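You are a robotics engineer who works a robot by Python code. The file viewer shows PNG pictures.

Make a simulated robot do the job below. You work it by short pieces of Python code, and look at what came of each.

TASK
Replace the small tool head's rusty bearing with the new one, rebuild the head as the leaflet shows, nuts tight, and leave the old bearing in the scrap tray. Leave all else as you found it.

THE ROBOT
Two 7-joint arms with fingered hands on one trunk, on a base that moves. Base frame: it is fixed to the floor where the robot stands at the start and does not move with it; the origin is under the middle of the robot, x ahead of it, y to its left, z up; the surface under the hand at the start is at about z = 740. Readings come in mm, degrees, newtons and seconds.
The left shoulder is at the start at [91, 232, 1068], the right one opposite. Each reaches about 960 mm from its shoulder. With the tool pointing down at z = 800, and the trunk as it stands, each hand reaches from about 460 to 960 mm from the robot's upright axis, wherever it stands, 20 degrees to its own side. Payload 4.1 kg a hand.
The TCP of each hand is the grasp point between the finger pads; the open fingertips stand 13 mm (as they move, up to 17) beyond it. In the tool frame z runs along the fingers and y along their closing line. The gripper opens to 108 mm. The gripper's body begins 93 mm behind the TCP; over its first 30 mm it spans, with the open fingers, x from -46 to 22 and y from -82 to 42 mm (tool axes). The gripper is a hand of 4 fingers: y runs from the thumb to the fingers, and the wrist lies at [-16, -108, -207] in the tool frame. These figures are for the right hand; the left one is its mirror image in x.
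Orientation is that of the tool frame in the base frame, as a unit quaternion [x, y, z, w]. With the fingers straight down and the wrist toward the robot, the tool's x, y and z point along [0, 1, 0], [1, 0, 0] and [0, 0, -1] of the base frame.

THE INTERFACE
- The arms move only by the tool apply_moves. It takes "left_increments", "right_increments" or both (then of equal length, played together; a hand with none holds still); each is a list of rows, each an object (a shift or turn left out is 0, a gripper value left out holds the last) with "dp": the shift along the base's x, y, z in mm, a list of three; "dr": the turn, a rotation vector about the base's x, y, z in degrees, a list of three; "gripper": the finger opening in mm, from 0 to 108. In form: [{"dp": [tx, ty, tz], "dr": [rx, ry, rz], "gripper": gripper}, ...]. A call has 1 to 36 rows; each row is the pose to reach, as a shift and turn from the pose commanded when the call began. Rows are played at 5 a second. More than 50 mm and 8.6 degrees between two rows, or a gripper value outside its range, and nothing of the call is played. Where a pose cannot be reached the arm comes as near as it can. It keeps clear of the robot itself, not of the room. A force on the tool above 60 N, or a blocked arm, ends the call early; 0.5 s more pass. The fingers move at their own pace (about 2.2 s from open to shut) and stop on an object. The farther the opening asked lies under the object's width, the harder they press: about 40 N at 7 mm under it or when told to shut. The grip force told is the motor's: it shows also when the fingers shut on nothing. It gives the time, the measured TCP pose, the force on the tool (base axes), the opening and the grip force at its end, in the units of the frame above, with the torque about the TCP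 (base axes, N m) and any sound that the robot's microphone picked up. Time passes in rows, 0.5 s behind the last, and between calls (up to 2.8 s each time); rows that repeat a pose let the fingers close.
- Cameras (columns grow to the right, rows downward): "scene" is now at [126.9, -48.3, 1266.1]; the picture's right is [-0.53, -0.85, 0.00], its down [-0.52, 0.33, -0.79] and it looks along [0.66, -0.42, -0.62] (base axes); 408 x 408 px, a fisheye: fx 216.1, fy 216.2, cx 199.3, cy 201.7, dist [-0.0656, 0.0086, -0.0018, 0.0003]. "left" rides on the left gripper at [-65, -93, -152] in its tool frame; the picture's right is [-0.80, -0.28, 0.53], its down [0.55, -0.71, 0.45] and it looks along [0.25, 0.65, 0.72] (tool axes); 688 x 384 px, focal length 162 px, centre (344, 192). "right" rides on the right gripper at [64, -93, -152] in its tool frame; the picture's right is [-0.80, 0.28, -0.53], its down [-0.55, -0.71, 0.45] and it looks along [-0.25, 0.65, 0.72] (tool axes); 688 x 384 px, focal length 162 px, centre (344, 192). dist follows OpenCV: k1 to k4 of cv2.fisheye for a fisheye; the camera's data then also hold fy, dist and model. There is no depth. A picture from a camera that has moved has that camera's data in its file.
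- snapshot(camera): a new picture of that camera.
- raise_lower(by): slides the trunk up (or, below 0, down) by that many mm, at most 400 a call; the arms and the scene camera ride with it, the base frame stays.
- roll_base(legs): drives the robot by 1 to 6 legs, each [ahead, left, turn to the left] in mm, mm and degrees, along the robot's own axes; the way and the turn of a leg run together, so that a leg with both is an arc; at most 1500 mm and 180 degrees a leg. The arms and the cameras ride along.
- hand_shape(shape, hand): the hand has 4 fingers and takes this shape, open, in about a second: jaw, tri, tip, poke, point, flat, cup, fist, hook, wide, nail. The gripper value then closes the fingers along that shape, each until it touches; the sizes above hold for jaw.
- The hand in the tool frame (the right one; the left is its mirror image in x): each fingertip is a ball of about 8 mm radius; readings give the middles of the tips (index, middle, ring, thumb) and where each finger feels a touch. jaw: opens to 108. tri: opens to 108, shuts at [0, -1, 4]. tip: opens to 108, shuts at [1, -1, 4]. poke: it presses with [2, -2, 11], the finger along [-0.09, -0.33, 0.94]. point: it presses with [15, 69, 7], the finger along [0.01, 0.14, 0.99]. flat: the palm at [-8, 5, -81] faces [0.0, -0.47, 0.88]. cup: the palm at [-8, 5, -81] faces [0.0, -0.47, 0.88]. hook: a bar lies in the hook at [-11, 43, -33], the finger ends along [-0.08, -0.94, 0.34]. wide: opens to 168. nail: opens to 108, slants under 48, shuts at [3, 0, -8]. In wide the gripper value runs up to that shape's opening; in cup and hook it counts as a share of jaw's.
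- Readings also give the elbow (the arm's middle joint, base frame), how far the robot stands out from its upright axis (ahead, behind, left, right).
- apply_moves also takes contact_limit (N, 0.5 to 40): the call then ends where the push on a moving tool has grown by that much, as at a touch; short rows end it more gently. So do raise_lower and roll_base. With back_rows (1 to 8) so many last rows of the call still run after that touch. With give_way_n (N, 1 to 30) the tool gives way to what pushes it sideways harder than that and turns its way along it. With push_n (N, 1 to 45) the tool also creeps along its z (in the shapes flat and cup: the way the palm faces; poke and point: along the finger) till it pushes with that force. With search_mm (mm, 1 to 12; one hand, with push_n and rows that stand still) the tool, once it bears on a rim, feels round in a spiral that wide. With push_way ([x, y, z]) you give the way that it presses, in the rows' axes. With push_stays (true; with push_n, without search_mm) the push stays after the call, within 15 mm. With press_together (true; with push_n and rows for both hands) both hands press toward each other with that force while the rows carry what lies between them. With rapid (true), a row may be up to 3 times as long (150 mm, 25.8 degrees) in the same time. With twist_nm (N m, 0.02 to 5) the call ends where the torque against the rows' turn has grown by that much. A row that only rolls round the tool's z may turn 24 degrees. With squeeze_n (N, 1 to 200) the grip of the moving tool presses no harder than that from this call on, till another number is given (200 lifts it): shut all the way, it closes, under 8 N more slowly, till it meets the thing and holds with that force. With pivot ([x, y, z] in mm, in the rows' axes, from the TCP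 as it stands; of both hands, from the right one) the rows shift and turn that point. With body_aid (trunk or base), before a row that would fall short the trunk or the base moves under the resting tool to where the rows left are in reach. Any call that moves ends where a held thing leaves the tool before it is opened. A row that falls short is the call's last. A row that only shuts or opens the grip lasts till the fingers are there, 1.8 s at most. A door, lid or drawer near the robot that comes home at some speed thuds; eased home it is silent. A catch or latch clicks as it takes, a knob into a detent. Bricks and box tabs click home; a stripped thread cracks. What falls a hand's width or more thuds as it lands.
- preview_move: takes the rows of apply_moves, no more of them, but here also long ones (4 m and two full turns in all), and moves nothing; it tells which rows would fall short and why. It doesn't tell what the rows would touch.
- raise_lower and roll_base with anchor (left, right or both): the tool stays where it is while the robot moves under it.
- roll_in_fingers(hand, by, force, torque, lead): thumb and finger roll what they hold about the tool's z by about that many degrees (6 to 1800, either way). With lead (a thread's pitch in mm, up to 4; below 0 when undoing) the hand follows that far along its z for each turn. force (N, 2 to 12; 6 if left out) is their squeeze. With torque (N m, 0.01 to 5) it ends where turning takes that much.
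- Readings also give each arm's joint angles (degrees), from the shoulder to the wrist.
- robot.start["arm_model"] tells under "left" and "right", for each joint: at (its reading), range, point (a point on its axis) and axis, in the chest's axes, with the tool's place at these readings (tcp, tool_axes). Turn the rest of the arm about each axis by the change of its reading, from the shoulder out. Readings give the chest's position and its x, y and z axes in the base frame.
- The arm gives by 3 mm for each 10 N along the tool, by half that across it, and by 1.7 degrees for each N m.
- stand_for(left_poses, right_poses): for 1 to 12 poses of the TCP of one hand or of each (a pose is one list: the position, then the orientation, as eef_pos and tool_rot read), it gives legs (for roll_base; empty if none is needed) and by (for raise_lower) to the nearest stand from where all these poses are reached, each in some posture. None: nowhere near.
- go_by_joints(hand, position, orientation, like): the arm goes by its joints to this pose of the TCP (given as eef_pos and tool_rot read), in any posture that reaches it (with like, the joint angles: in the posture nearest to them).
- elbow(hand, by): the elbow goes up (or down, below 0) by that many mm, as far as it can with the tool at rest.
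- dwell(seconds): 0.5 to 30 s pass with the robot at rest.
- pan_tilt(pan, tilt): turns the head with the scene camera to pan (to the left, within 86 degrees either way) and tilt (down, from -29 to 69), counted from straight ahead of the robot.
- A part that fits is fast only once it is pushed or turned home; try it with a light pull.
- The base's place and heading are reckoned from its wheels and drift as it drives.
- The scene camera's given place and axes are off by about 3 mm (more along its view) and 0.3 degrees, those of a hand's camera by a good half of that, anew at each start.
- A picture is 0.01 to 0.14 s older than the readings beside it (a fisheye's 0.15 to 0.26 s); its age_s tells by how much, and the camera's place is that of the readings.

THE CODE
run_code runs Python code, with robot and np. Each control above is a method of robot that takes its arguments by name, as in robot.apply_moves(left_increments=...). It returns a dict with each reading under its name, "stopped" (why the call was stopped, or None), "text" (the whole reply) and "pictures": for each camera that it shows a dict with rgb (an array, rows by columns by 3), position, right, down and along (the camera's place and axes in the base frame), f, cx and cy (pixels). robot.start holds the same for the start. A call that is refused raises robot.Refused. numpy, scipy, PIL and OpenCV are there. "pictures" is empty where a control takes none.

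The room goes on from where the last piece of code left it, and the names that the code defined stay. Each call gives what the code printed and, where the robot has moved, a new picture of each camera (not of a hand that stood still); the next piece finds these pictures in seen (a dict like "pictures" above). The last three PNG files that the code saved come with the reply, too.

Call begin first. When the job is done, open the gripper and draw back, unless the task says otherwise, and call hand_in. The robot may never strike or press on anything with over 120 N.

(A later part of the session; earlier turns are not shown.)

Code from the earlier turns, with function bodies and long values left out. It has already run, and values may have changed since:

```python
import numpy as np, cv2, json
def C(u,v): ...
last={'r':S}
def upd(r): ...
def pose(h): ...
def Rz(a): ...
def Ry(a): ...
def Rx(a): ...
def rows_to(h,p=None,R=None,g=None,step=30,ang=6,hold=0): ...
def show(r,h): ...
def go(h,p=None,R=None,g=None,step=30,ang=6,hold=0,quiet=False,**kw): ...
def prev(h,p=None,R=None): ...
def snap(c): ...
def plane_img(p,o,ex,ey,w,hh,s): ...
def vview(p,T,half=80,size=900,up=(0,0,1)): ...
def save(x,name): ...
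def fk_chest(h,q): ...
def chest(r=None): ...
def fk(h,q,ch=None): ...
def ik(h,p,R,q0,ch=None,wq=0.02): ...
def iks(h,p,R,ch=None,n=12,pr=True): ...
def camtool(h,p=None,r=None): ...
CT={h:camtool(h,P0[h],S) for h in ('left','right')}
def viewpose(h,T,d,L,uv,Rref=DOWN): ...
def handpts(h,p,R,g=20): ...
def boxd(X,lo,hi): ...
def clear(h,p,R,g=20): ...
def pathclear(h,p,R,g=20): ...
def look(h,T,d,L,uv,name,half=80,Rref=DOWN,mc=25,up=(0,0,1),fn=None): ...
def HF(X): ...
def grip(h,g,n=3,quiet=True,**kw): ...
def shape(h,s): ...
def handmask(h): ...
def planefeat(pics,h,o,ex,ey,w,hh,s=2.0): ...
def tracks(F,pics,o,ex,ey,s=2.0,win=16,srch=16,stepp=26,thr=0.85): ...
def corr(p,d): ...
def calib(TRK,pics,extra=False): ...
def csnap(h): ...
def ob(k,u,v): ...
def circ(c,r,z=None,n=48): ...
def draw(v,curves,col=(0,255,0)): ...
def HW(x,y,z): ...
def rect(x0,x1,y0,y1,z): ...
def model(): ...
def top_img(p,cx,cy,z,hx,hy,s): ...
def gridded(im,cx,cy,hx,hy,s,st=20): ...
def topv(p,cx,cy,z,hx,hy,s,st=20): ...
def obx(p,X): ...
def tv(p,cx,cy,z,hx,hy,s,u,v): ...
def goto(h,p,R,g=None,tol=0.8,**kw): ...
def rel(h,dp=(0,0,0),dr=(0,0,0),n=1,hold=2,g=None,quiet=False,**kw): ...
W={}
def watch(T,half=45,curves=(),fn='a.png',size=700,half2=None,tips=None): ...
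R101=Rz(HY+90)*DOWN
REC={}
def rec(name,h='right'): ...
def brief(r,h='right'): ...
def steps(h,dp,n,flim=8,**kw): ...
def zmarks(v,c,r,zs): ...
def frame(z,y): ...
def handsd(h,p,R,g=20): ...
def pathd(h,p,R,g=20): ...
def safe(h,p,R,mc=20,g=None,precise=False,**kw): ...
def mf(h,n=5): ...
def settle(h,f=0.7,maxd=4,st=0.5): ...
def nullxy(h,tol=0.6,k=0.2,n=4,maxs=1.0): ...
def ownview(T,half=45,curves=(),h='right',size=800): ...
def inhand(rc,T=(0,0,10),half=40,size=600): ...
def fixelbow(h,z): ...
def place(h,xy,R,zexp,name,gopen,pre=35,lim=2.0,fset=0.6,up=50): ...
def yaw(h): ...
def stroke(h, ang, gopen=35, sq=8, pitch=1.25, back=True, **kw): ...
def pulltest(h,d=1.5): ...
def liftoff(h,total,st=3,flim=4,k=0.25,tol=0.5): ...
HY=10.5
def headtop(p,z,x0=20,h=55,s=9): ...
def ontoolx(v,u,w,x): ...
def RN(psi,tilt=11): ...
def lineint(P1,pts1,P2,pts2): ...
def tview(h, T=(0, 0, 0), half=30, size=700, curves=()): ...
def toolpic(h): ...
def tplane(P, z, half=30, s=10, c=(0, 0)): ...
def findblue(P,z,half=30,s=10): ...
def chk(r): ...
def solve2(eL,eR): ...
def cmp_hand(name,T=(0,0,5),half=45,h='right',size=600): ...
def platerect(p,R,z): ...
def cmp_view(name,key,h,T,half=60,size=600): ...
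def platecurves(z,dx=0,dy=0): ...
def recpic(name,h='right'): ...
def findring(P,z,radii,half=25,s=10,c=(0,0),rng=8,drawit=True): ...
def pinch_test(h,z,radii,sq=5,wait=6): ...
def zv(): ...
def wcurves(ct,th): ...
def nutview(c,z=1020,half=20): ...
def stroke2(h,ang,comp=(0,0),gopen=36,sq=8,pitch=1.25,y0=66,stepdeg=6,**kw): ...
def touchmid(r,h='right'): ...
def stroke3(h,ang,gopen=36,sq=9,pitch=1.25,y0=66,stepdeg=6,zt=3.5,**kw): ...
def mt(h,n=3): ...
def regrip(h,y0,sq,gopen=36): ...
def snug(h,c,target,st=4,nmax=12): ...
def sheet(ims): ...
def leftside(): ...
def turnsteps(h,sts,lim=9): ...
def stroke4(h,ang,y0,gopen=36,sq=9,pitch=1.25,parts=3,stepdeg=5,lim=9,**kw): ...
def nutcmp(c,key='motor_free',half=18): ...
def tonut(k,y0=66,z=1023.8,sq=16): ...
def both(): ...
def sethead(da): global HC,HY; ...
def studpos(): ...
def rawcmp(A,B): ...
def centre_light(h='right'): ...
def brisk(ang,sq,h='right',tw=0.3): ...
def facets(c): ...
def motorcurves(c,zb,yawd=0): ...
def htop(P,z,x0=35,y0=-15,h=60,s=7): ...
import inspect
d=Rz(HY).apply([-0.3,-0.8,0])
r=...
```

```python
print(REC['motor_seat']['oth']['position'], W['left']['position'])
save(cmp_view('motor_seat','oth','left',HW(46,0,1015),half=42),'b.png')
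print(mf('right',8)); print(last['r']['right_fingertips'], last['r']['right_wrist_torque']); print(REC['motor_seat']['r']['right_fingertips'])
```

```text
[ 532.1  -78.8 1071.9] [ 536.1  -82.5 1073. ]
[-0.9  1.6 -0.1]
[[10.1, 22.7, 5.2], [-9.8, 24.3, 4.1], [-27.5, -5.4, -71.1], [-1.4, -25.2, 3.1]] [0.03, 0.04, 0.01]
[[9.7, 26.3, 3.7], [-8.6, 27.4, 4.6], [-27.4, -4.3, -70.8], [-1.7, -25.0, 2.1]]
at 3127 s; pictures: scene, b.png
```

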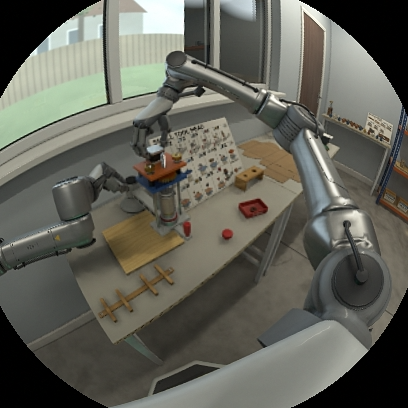

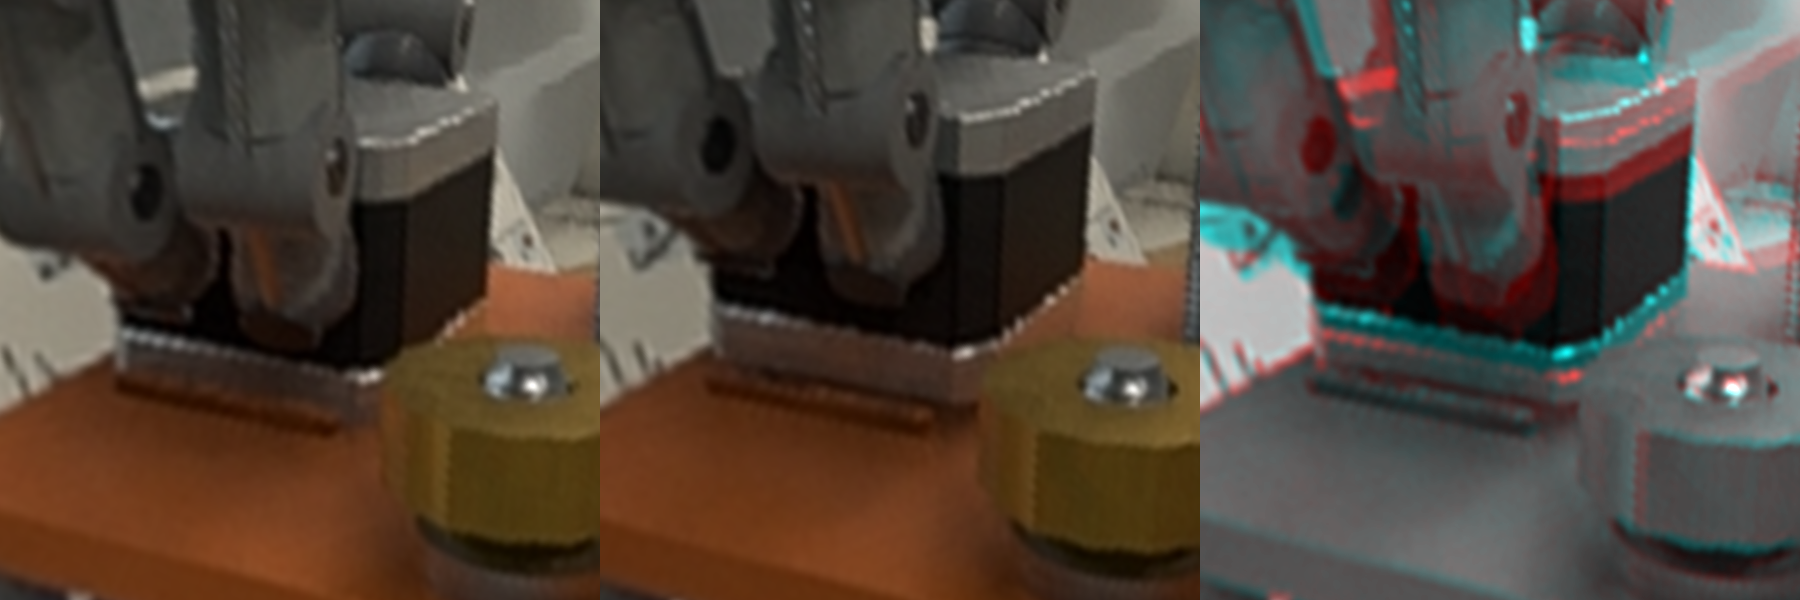

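```python
nullxy('right',tol=0.5,k=0.3,n=4,maxs=0.6)
print(mf('right',6)); brief(last['r'])
watch(HW(46,0,1008),40,half2=50)
```

```text
null [ 640.1 -224.3 1036.3] [-0.6  1.7 -0.1]
  null [ 639.8 -224.3 1036.5] [-0.1  0.6 -1.9]
  null [ 639.8 -224.3 1036.5] [-0.   0.7 -1.9]
  null [ 639.9 -224.2 1036.5] [ 0.2  0.8 -2. ]
[-0.1  0.7 -1.8]
[ 639.9 -224.3 1036.5] F [-0.05, 0.65, -1.84] T [0.03, -0.02, 0.03] w 31.3 gf 19.7
at 3140 s; pictures: scene, a.png
```

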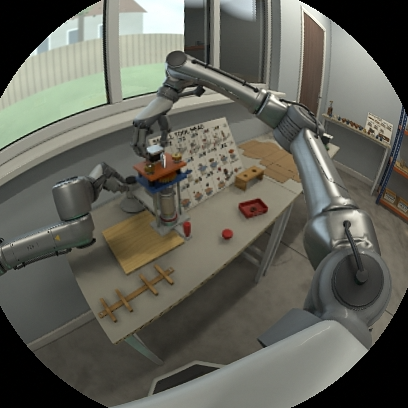

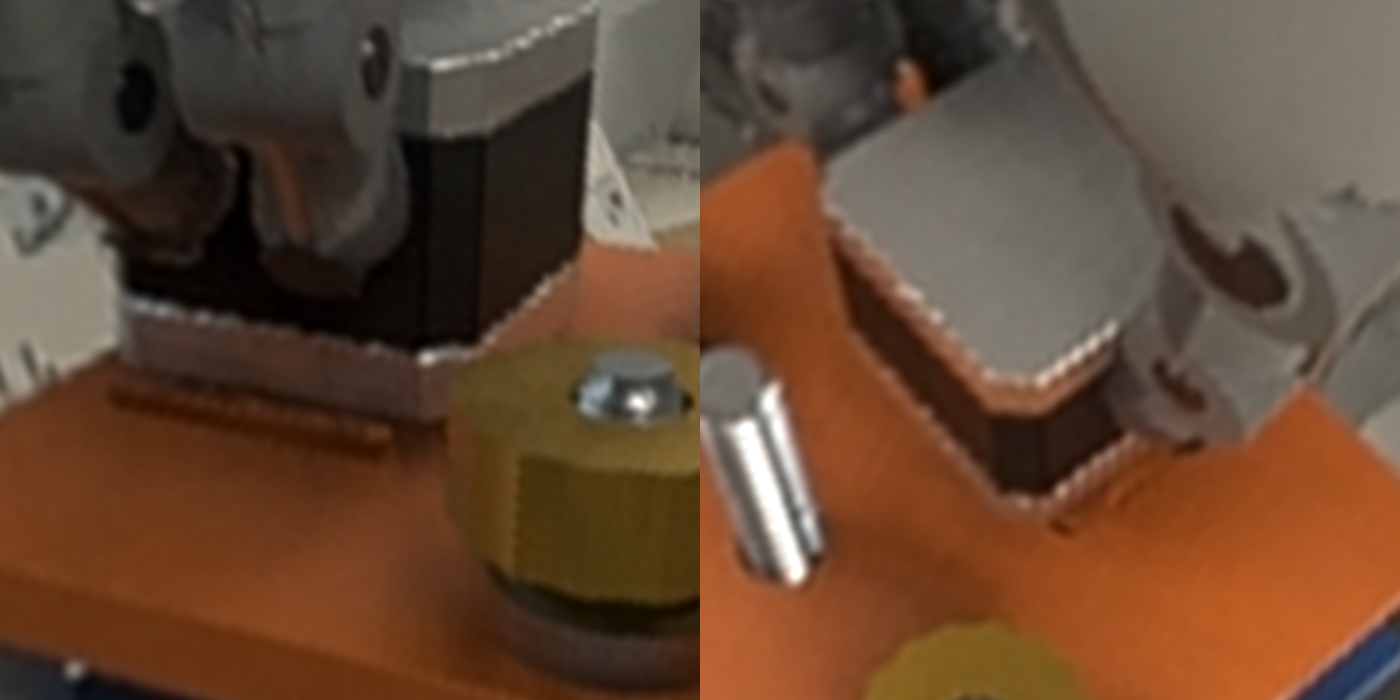

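```python
d=np.array([0,0.3,0])
for i in range(9):
    r=rel('right',d+[0,0,-0.6],hold=4,quiet=True); brief(r)
    F=np.array(r['right_mean force'])
    if r['stopped'] or F[2]>2.5 or np.hypot(F[0],F[1])>3: break
    d=np.array([F[0],F[1],0])*0.25 if np.hypot(*F[:2])>0.5 else np.zeros(3)
watch(HW(46,0,1008),40,half2=50)
save(cmp_view('motor_seat','oth','left',HW(46,0,1015),half=42),'b.png')
```

```text
[ 639.8 -224.3 1036.6] F [-0.23, 0.93, -1.71] T [0.01, 0.01, 0.01] w 31.3 gf 20.1  
[ 639.4 -223.7 1036.1] F [-0.33, 0.2, -2.46] T [0.01, 0.0, -0.02] w 31.0 gf 19.8  
[ 639.4 -223.7 1036.1] F [-0.12, 0.28, -2.6] T [0.02, 0.02, 0.02] w 30.9 gf 20.0  
[ 639.9 -223.6 1034.9] F [-0.04, 0.06, -2.64] T [0.02, 0.03, 0.02] w 30.9 gf 20.3  
[ 639.5 -223.5 1034.4] F [-0.14, 0.22, -1.44] T [0.0, 0.01, -0.03] w 28.8 gf 20.2  
[ 640.1 -221.9 1033.8] F [-0.45, 0.47, -0.09] T [0.06, -0.02, -0.02] w 28.7 gf 20.1  
[ 639.8 -221.8 1033.6] F [1.15, 0.17, 2.08] T [0.04, 0.03, 0.02] w 28.7 gf 19.9  
[ 639.7 -221.8 1033.6] F [0.87, 0.38, 2.5] T [0.06, 0.01, 0.02] w 29.3 gf 20.2  
[ 640.  -221.6 1033.5] F [-1.62, -0.54, 2.9] T [0.05, 0.02, 0.05] w 29.2 gf 20.1
at 3153 s; pictures: scene, right, a.png, b.png
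```

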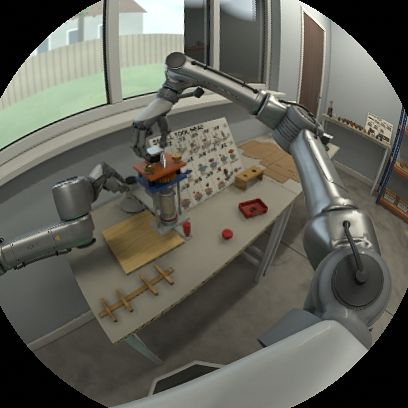

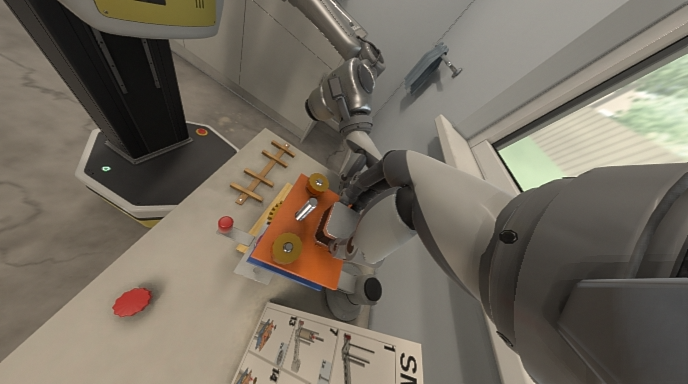

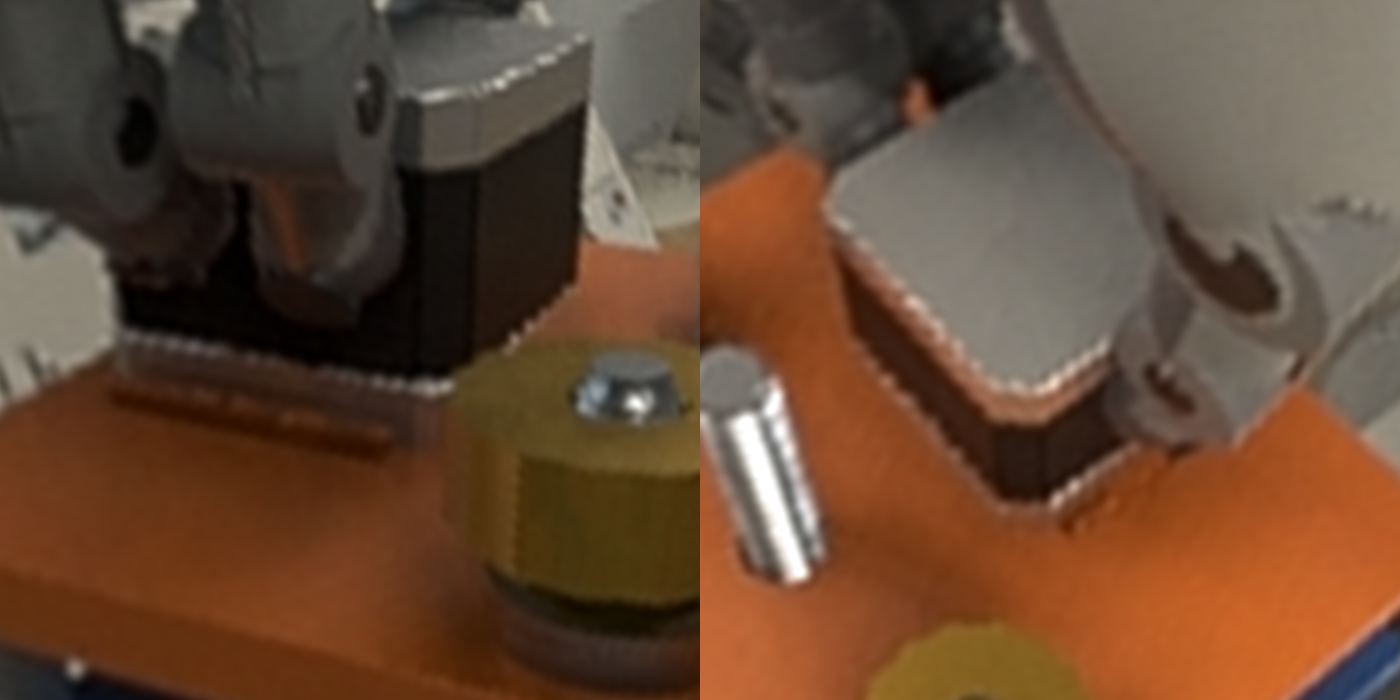

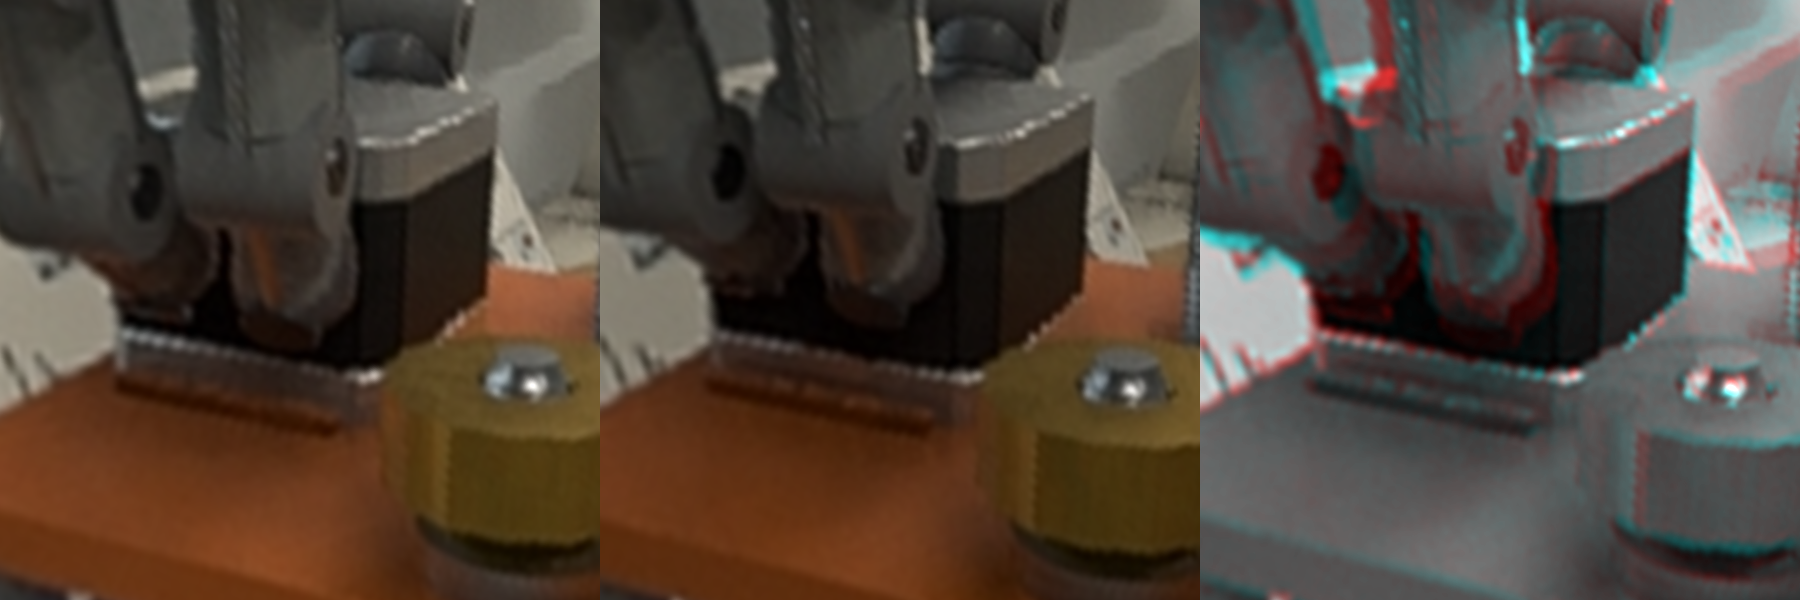

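```python
r=rel('right',(-0.3,0,0.5),hold=4,quiet=True); brief(r)
r=grip('right',45,3); brief(r); print(r['right_fingertips'])
r=grip('right',58,3); brief(r); print(r['right_fingertips'], [l for l in r['text'].split('\n') if 'touch' in l])
r=rel('right',(0,0,12),n=3,hold=2,quiet=True,contact_limit=2); brief(r)
watch(HW(46,0,1015),50,half2=60)
```

```text
[ 639.7 -221.6 1033.5] F [0.47, -0.41, 3.06] T [0.07, 0.02, -0.02] w 29.2 gf 19.7  
[ 638.8 -222.3 1035.4] F [-0.03, 0.04, -0.18] T [0.01, 0.0, 0.0] w 44.1 gf 0.0  
[[10.4, 29.2, 5.2], [-8.4, 30.1, 3.5], [-26.6, -7.3, -60.4], [-2.8, -31.0, 3.1]]
[ 639.2 -222.8 1035.3] F [-0.09, -0.08, 0.2] T [-0.01, 0.0, 0.0] w 55.2 gf 0.0  
[[10.9, 36.1, 4.7], [-9.6, 35.8, 3.9], [-26.8, -7.7, -60.3], [-3.6, -37.0, 3.0]] []
[ 640.  -224.1 1044.6] F [0.19, -0.35, -0.11] T [0.01, 0.05, 0.02] w 55.2 gf 0.2
at 3160 s; pictures: scene, right, a.png
```

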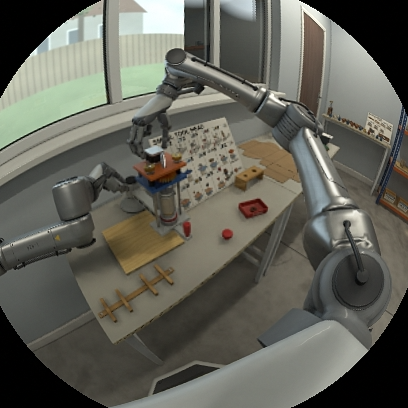

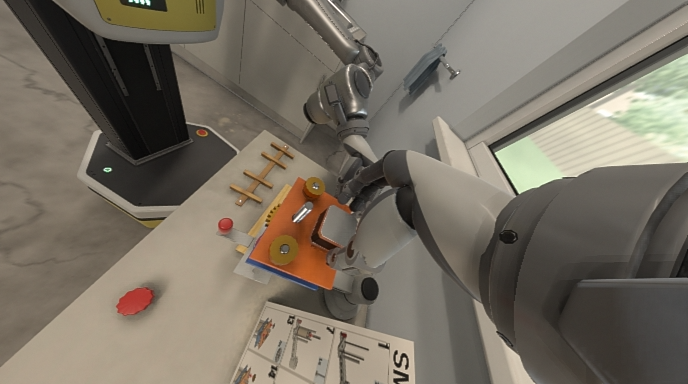

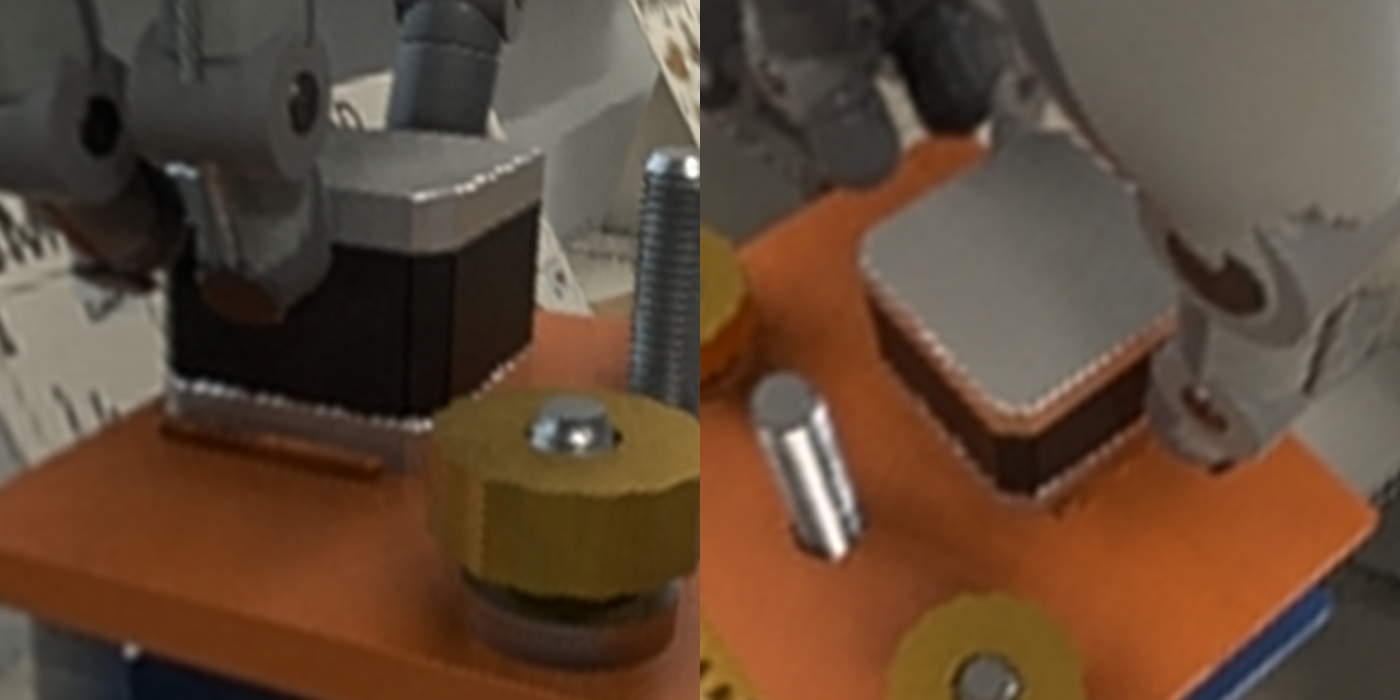

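```python
r=rel('right',(0,0,25),n=5,hold=1,quiet=True,contact_limit=2); chk(r); brief(r)
r=rel('right',(0,0,40),n=3,hold=2,quiet=True); chk(r); brief(r)
for k in ['knob_seat','knob_free','knob_table']:
    print(k,REC[k]['p'],REC[k]['r']['right_gripper_width'],REC[k]['r']['right_fingertips'],REC[k]['oth']['position'])
def recown(name,T=(0,0,10),half=50,size=600,h='right'):
    c,M=CT[h]; s=REC[name]['own']; P0={'rgb':s['rgb'],'position':np.array(c,float),'right':M[0],'down':M[1],'along':M[2],'f':162.4,'cx':344,'cy':192}
    return vview(P0,T,half,size,up=(0,0,-1))['rgb']
save(np.hstack([recown(k) for k in ['knob_seat','knob_free','knob_table']]),'a.png')
save(np.hstack([vview(REC[k]['oth'],REC[k]['p']+[0,0,-10],50,600)['rgb'] for k in ['knob_seat','knob_free','knob_table']]),'b.png')
save(cmp_view('motor_seat','oth','left',HW(30,0,1015),half=55),'c.png')
```

```text
[ 640.5 -222.4 1069.5] F [-0.2, -0.1, -0.7] T [0.02, 0.01, 0.01] w 55.2 gf 0.1  
[ 639.9 -223.2 1110.8] F [-0.1, -0.17, 0.75] T [-0.02, 0.0, -0.01] w 55.2 gf 0.1  
knob_seat [ 594.3 -233.7 1056.8] 29.4 [[10.5, 21.5, 4.9], [-10.2, 22.0, 4.1], [-27.0, -4.0, -70.7], [-1.0, -23.5, 3.2]] [ 534.7  -83.5 1074.1]
knob_free [ 595.6 -234.2 1103.6] 27.6 [[10.1, 18.8, 4.4], [-8.3, 20.3, 4.6], [-27.0, -4.0, -70.7], [-0.7, -22.9, 2.1]] [ 438.3 -131.9 1005.3]
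knob_table [ 489.4 -387.2  763.2] 22.5 [[10.2, 17.6, 4.0], [-9.9, 18.7, 4.4], [-27.0, -4.0, -70.7], [-1.4, -20.8, 2.9]] [ 532.   -78.9 1072. ]
at 3163 s; pictures: scene, right, a.png, b.png, c.png
```

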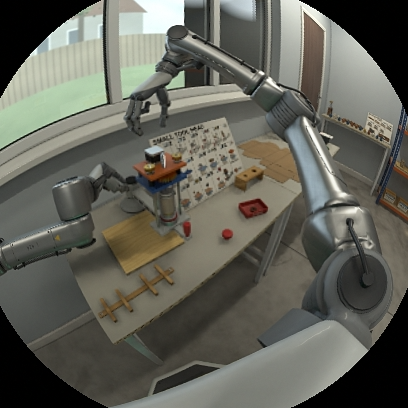

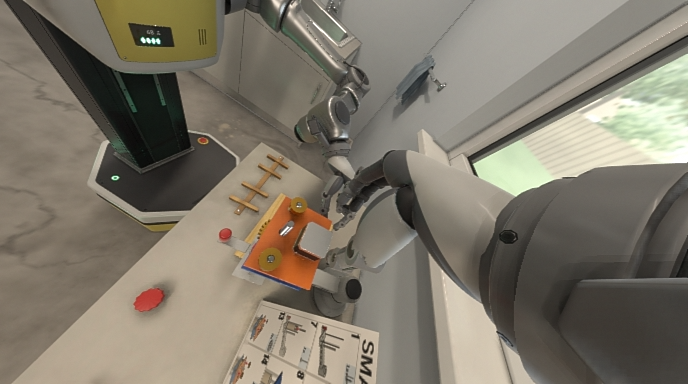

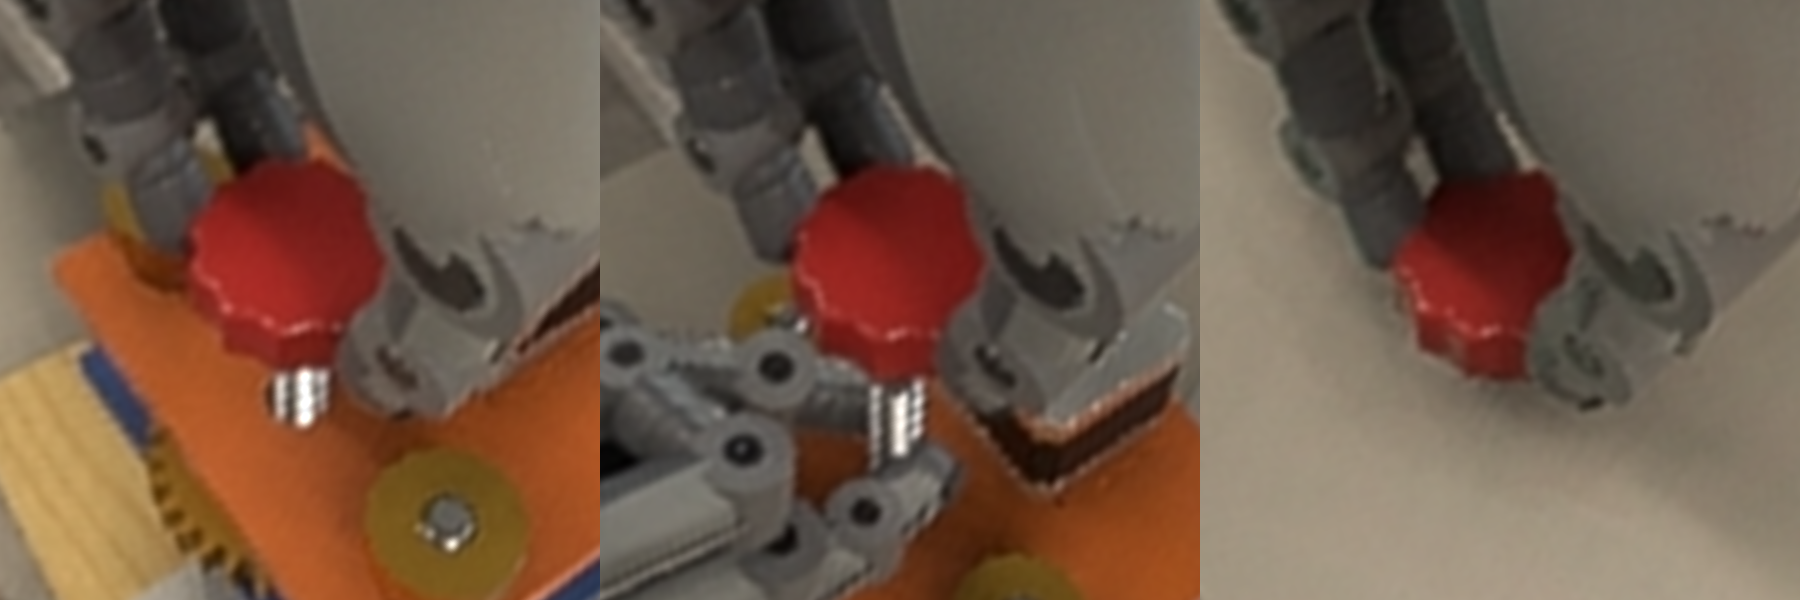

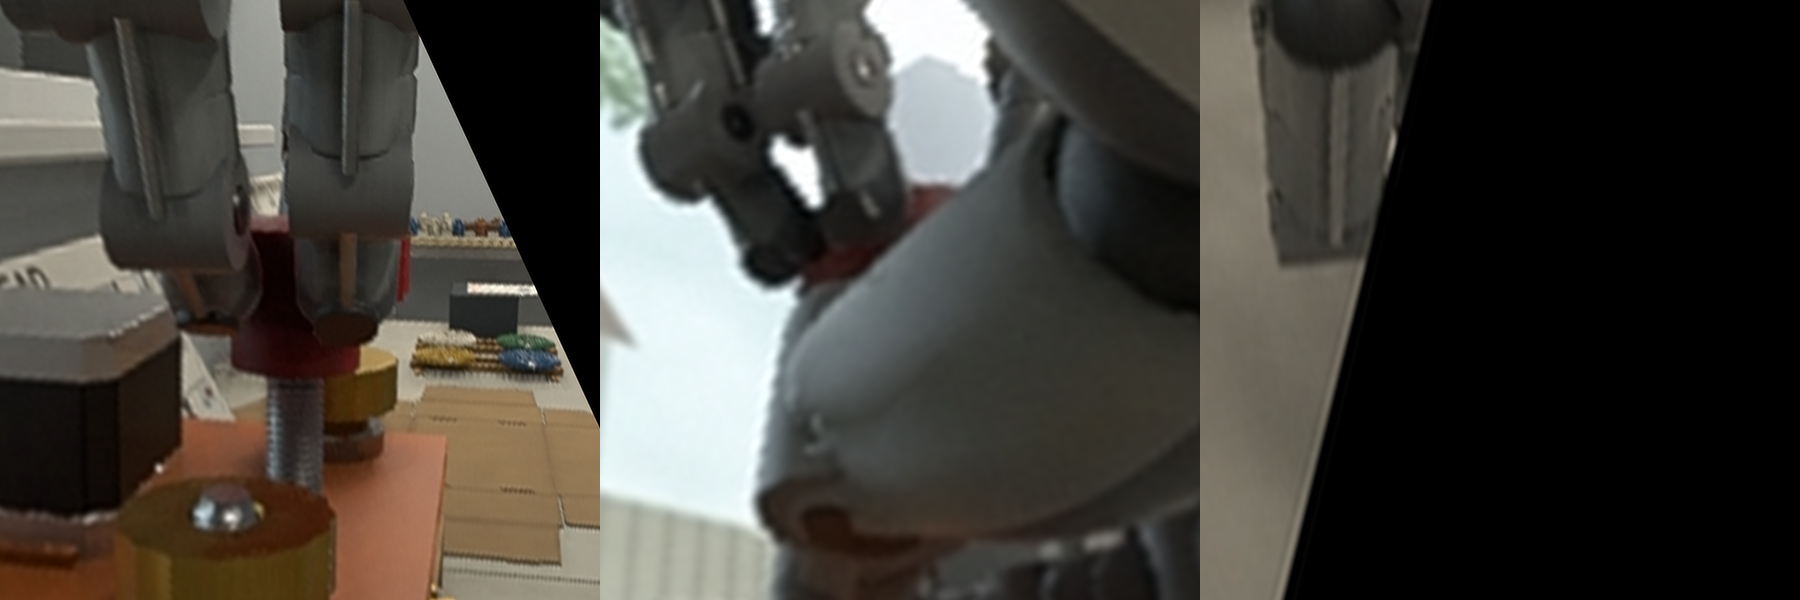

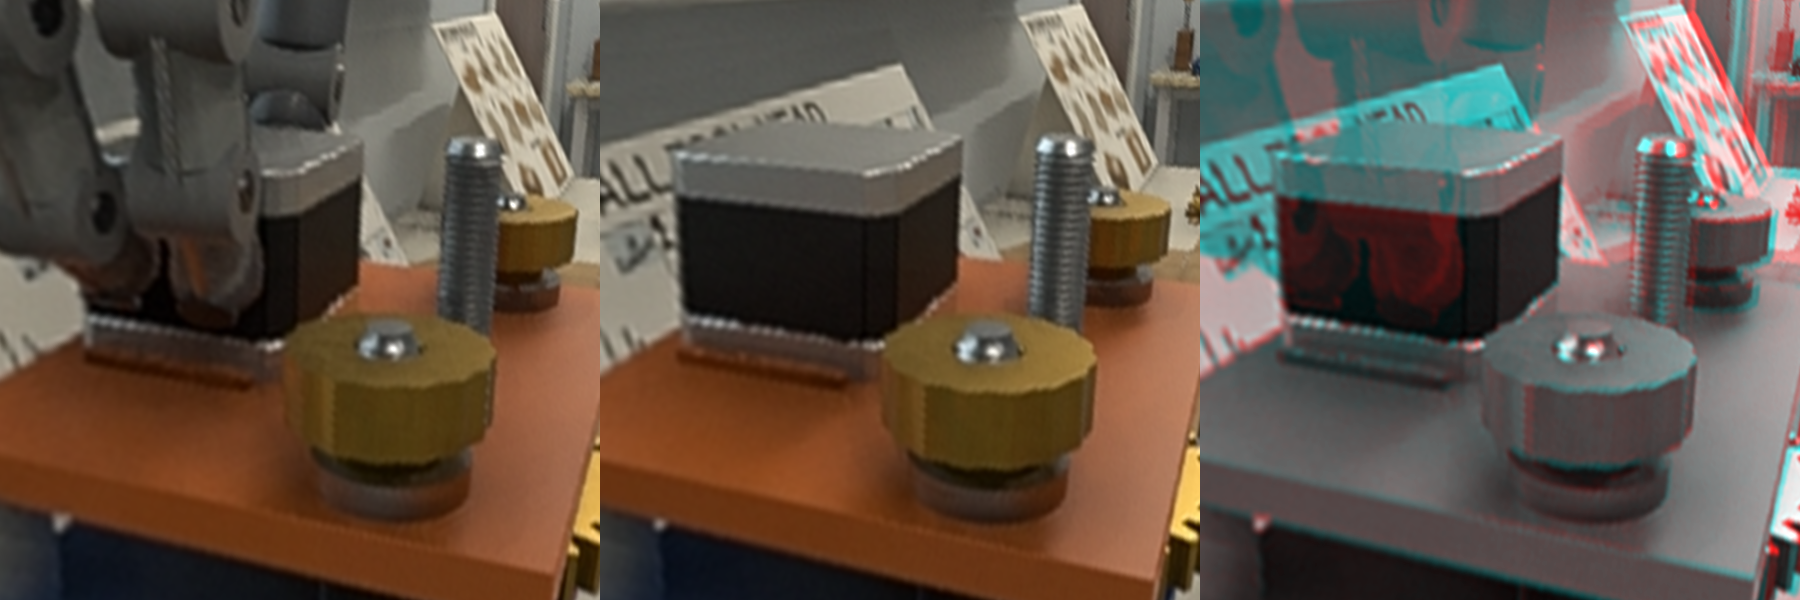

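```python
chk(safe('right',[500,-380,1110],R101,mc=15))
chk(safe('right',[489.4,-387.2,860],R101,mc=15,precise=True))
print(last['r']['right_joint_angles'] if 'right_joint_angles' in last['r'] else [k for k in last['r'] if 'right' in k])
save(ownview([490.5,-388,760],50,[circ([490.5,-388,764],17.5)]),'a.png')
```

```text
right pos [ 501.  -380.3 1108.6] rv [ -0.1   0.1 101. ] F [-0.4, -0.8, -1.0] T [0.01, 0.03, 0.01] w 55.2 gf 0.0 stop None t 3165.4
    right joints allow a turn about the tool's z of: [240.0, -30.0]
right pos [ 488.7 -385.1  861.3] rv [  0.2  -0.2 100.8] F [-1.0, 0.7, 0.4] T [-0.01, -0.04, 0.01] w 55.2 gf 0.0 stop None t 3169.5
    left_mean force: [0.25, 0.26, 0.12] | right_mean force: [0.26, 0.06, -0.05] | right joints allow a turn about the tool's z of: [100.0, -130.0]
['right_eef_pos', 'right_tool_rot', 'right_ft_force', 'right_mean force', 'right_wrist_torque', 'right_gripper_width', 'right_gripper_force', 'right_shape', 'right_fingertips', 'right_joint angles', 'right_elbow', "right joints allow a turn about the tool's z of"]
at 3170 s; pictures: scene, right, a.png
```

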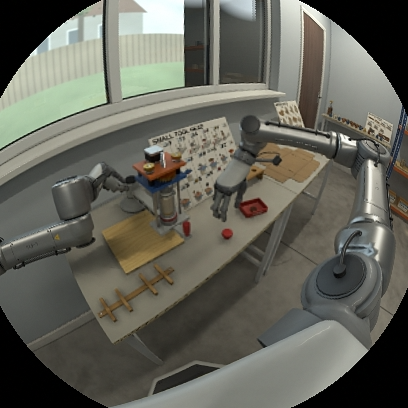

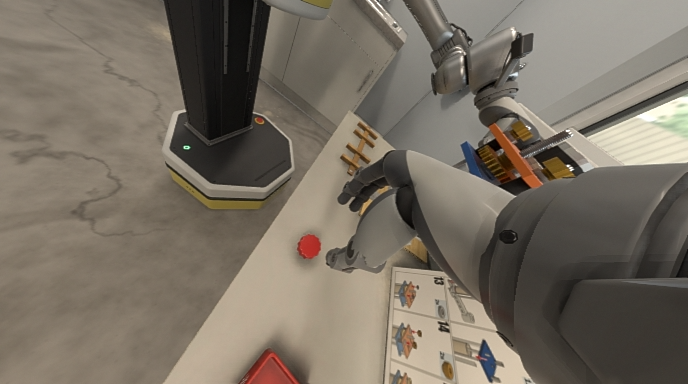

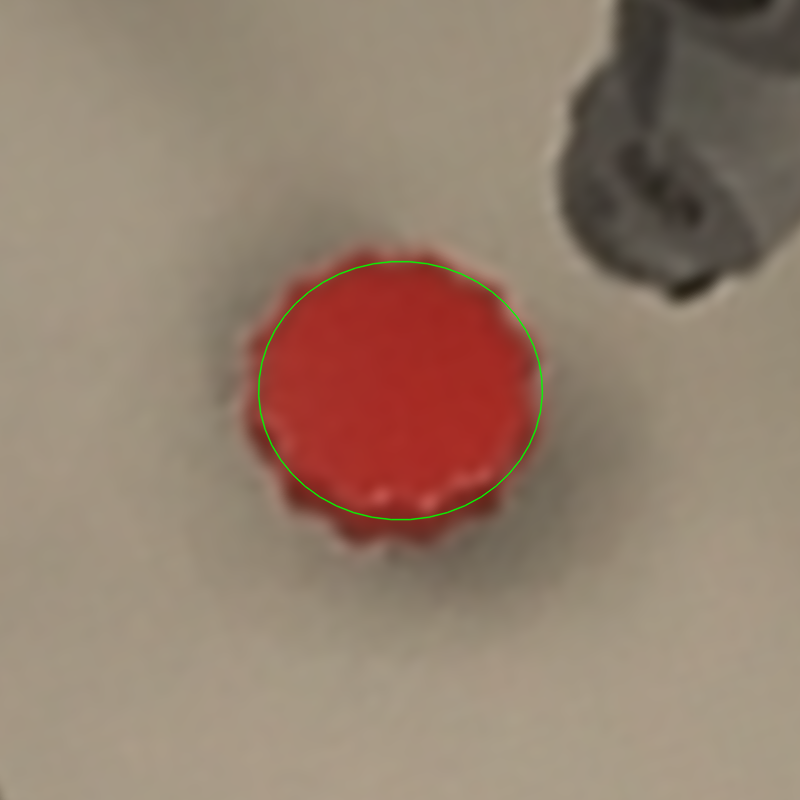

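```python
chk(goto('right',np.array([489.4,-387.2,790]),R101))
r=go('right',np.array([489.4,-387.2,763]),R101,step=6,hold=3,contact_limit=2); chk(r)
save(cmp_hand('knob_table',T=(0,0,8),half=45),'a.png')
c,im=findring(toolpic('right') if 'h' in inspect.signature(toolpic).parameters else toolpic(),-1,[17.5],half=30,s=10); print(c); save(im,'b.png')
```

```text
right pos [ 491.  -385.5  789.8] rv [  0.1  -0.1 101. ] F [0.5, -0.6, 1.3] T [0.01, -0.01, 0.02] w 55.2 gf 0.0 stop None t 3172.2
    left_mean force: [0.42, -0.51, 0.0] | right_mean force: [-0.1, 0.04, 0.07] | right joints allow a turn about the tool's z of: [50.0, -140.0]
right pos [ 490.2 -387.6  762. ] rv [  0.1  -0.1 101. ] F [-0.5, -0.5, 0.2] T [-0.01, -0.03, -0.01] w 55.2 gf 0.1 stop None t 3174.0
    left_mean force: [-0.2, -0.12, 0.26] | right_mean force: [0.27, -0.07, -0.24] | right joints allow a turn about the tool's z of: [50.0, -140.0]
[-2.   3.6]
at 3174 s; pictures: scene, right, a.png, b.png
```

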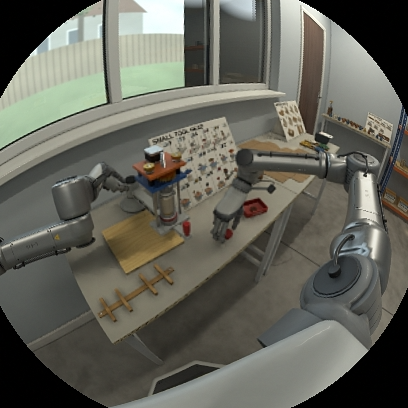

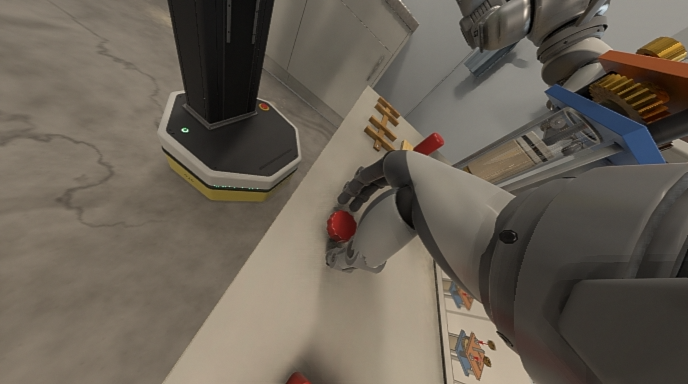

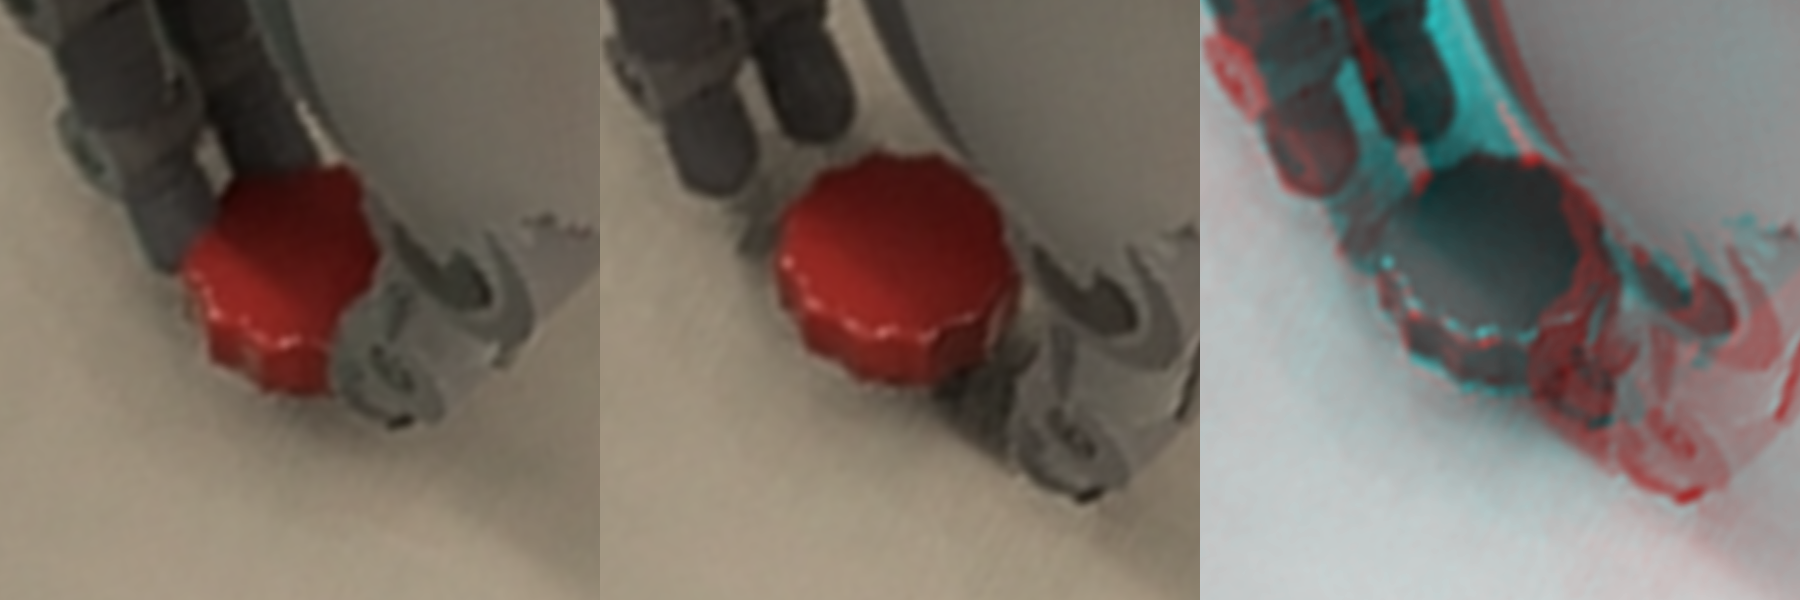

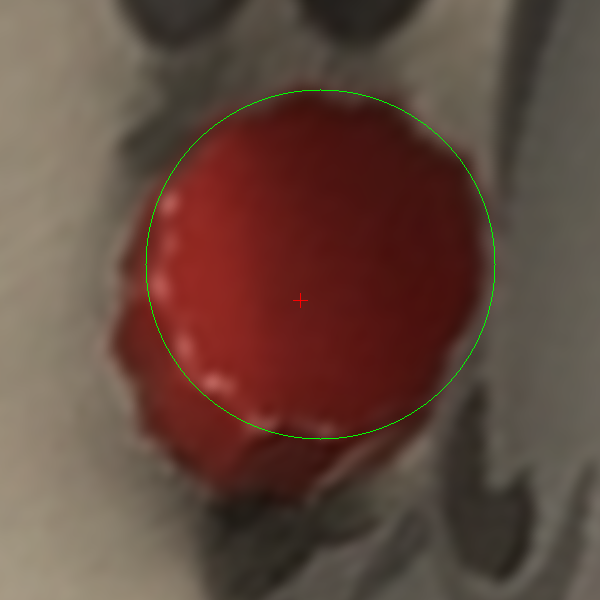

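```python
r=grip('right',40,2); brief(r)
r=grip('right',0,8,squeeze_n=6); brief(r); print(r['right_fingertips'])
r=grip('right',0,4,squeeze_n=12); brief(r); print(r['right_fingertips'])
a=cmp_hand('knob_seat',T=(0,0,8),half=45)
r=rel('right',(0,0,6),n=2,hold=4,quiet=True); brief(r)
b=cmp_hand('knob_seat',T=(0,0,8),half=45)
save(np.vstack([a,b]),'a.png')
```

```text
[ 490.2 -387.6  762. ] F [0.13, -0.05, -0.19] T [0.01, -0.02, -0.03] w 39.9 gf 0.1  
[ 490.2 -387.6  762.1] F [0.12, 0.13, 0.43] T [-0.01, -0.03, -0.02] w 31.5 gf 6.3  
[[8.8, 20.3, 4.4], [-10.5, 21.6, 4.0], [-27.5, -5.1, -69.3], [-2.1, -24.4, 2.6]]
[ 490.2 -387.6  762. ] F [-0.16, -0.18, 0.19] T [-0.03, 0.0, -0.04] w 29.8 gf 12.4  
[[9.9, 21.1, 3.7], [-9.4, 22.4, 4.3], [-27.4, -4.3, -71.0], [-0.8, -24.3, 3.3]]
[ 489.7 -388.8  767.9] F [-0.09, -0.26, -0.36] T [-0.01, -0.02, 0.02] w 29.8 gf 12.0
at 3181 s; pictures: scene, right, a.png
```

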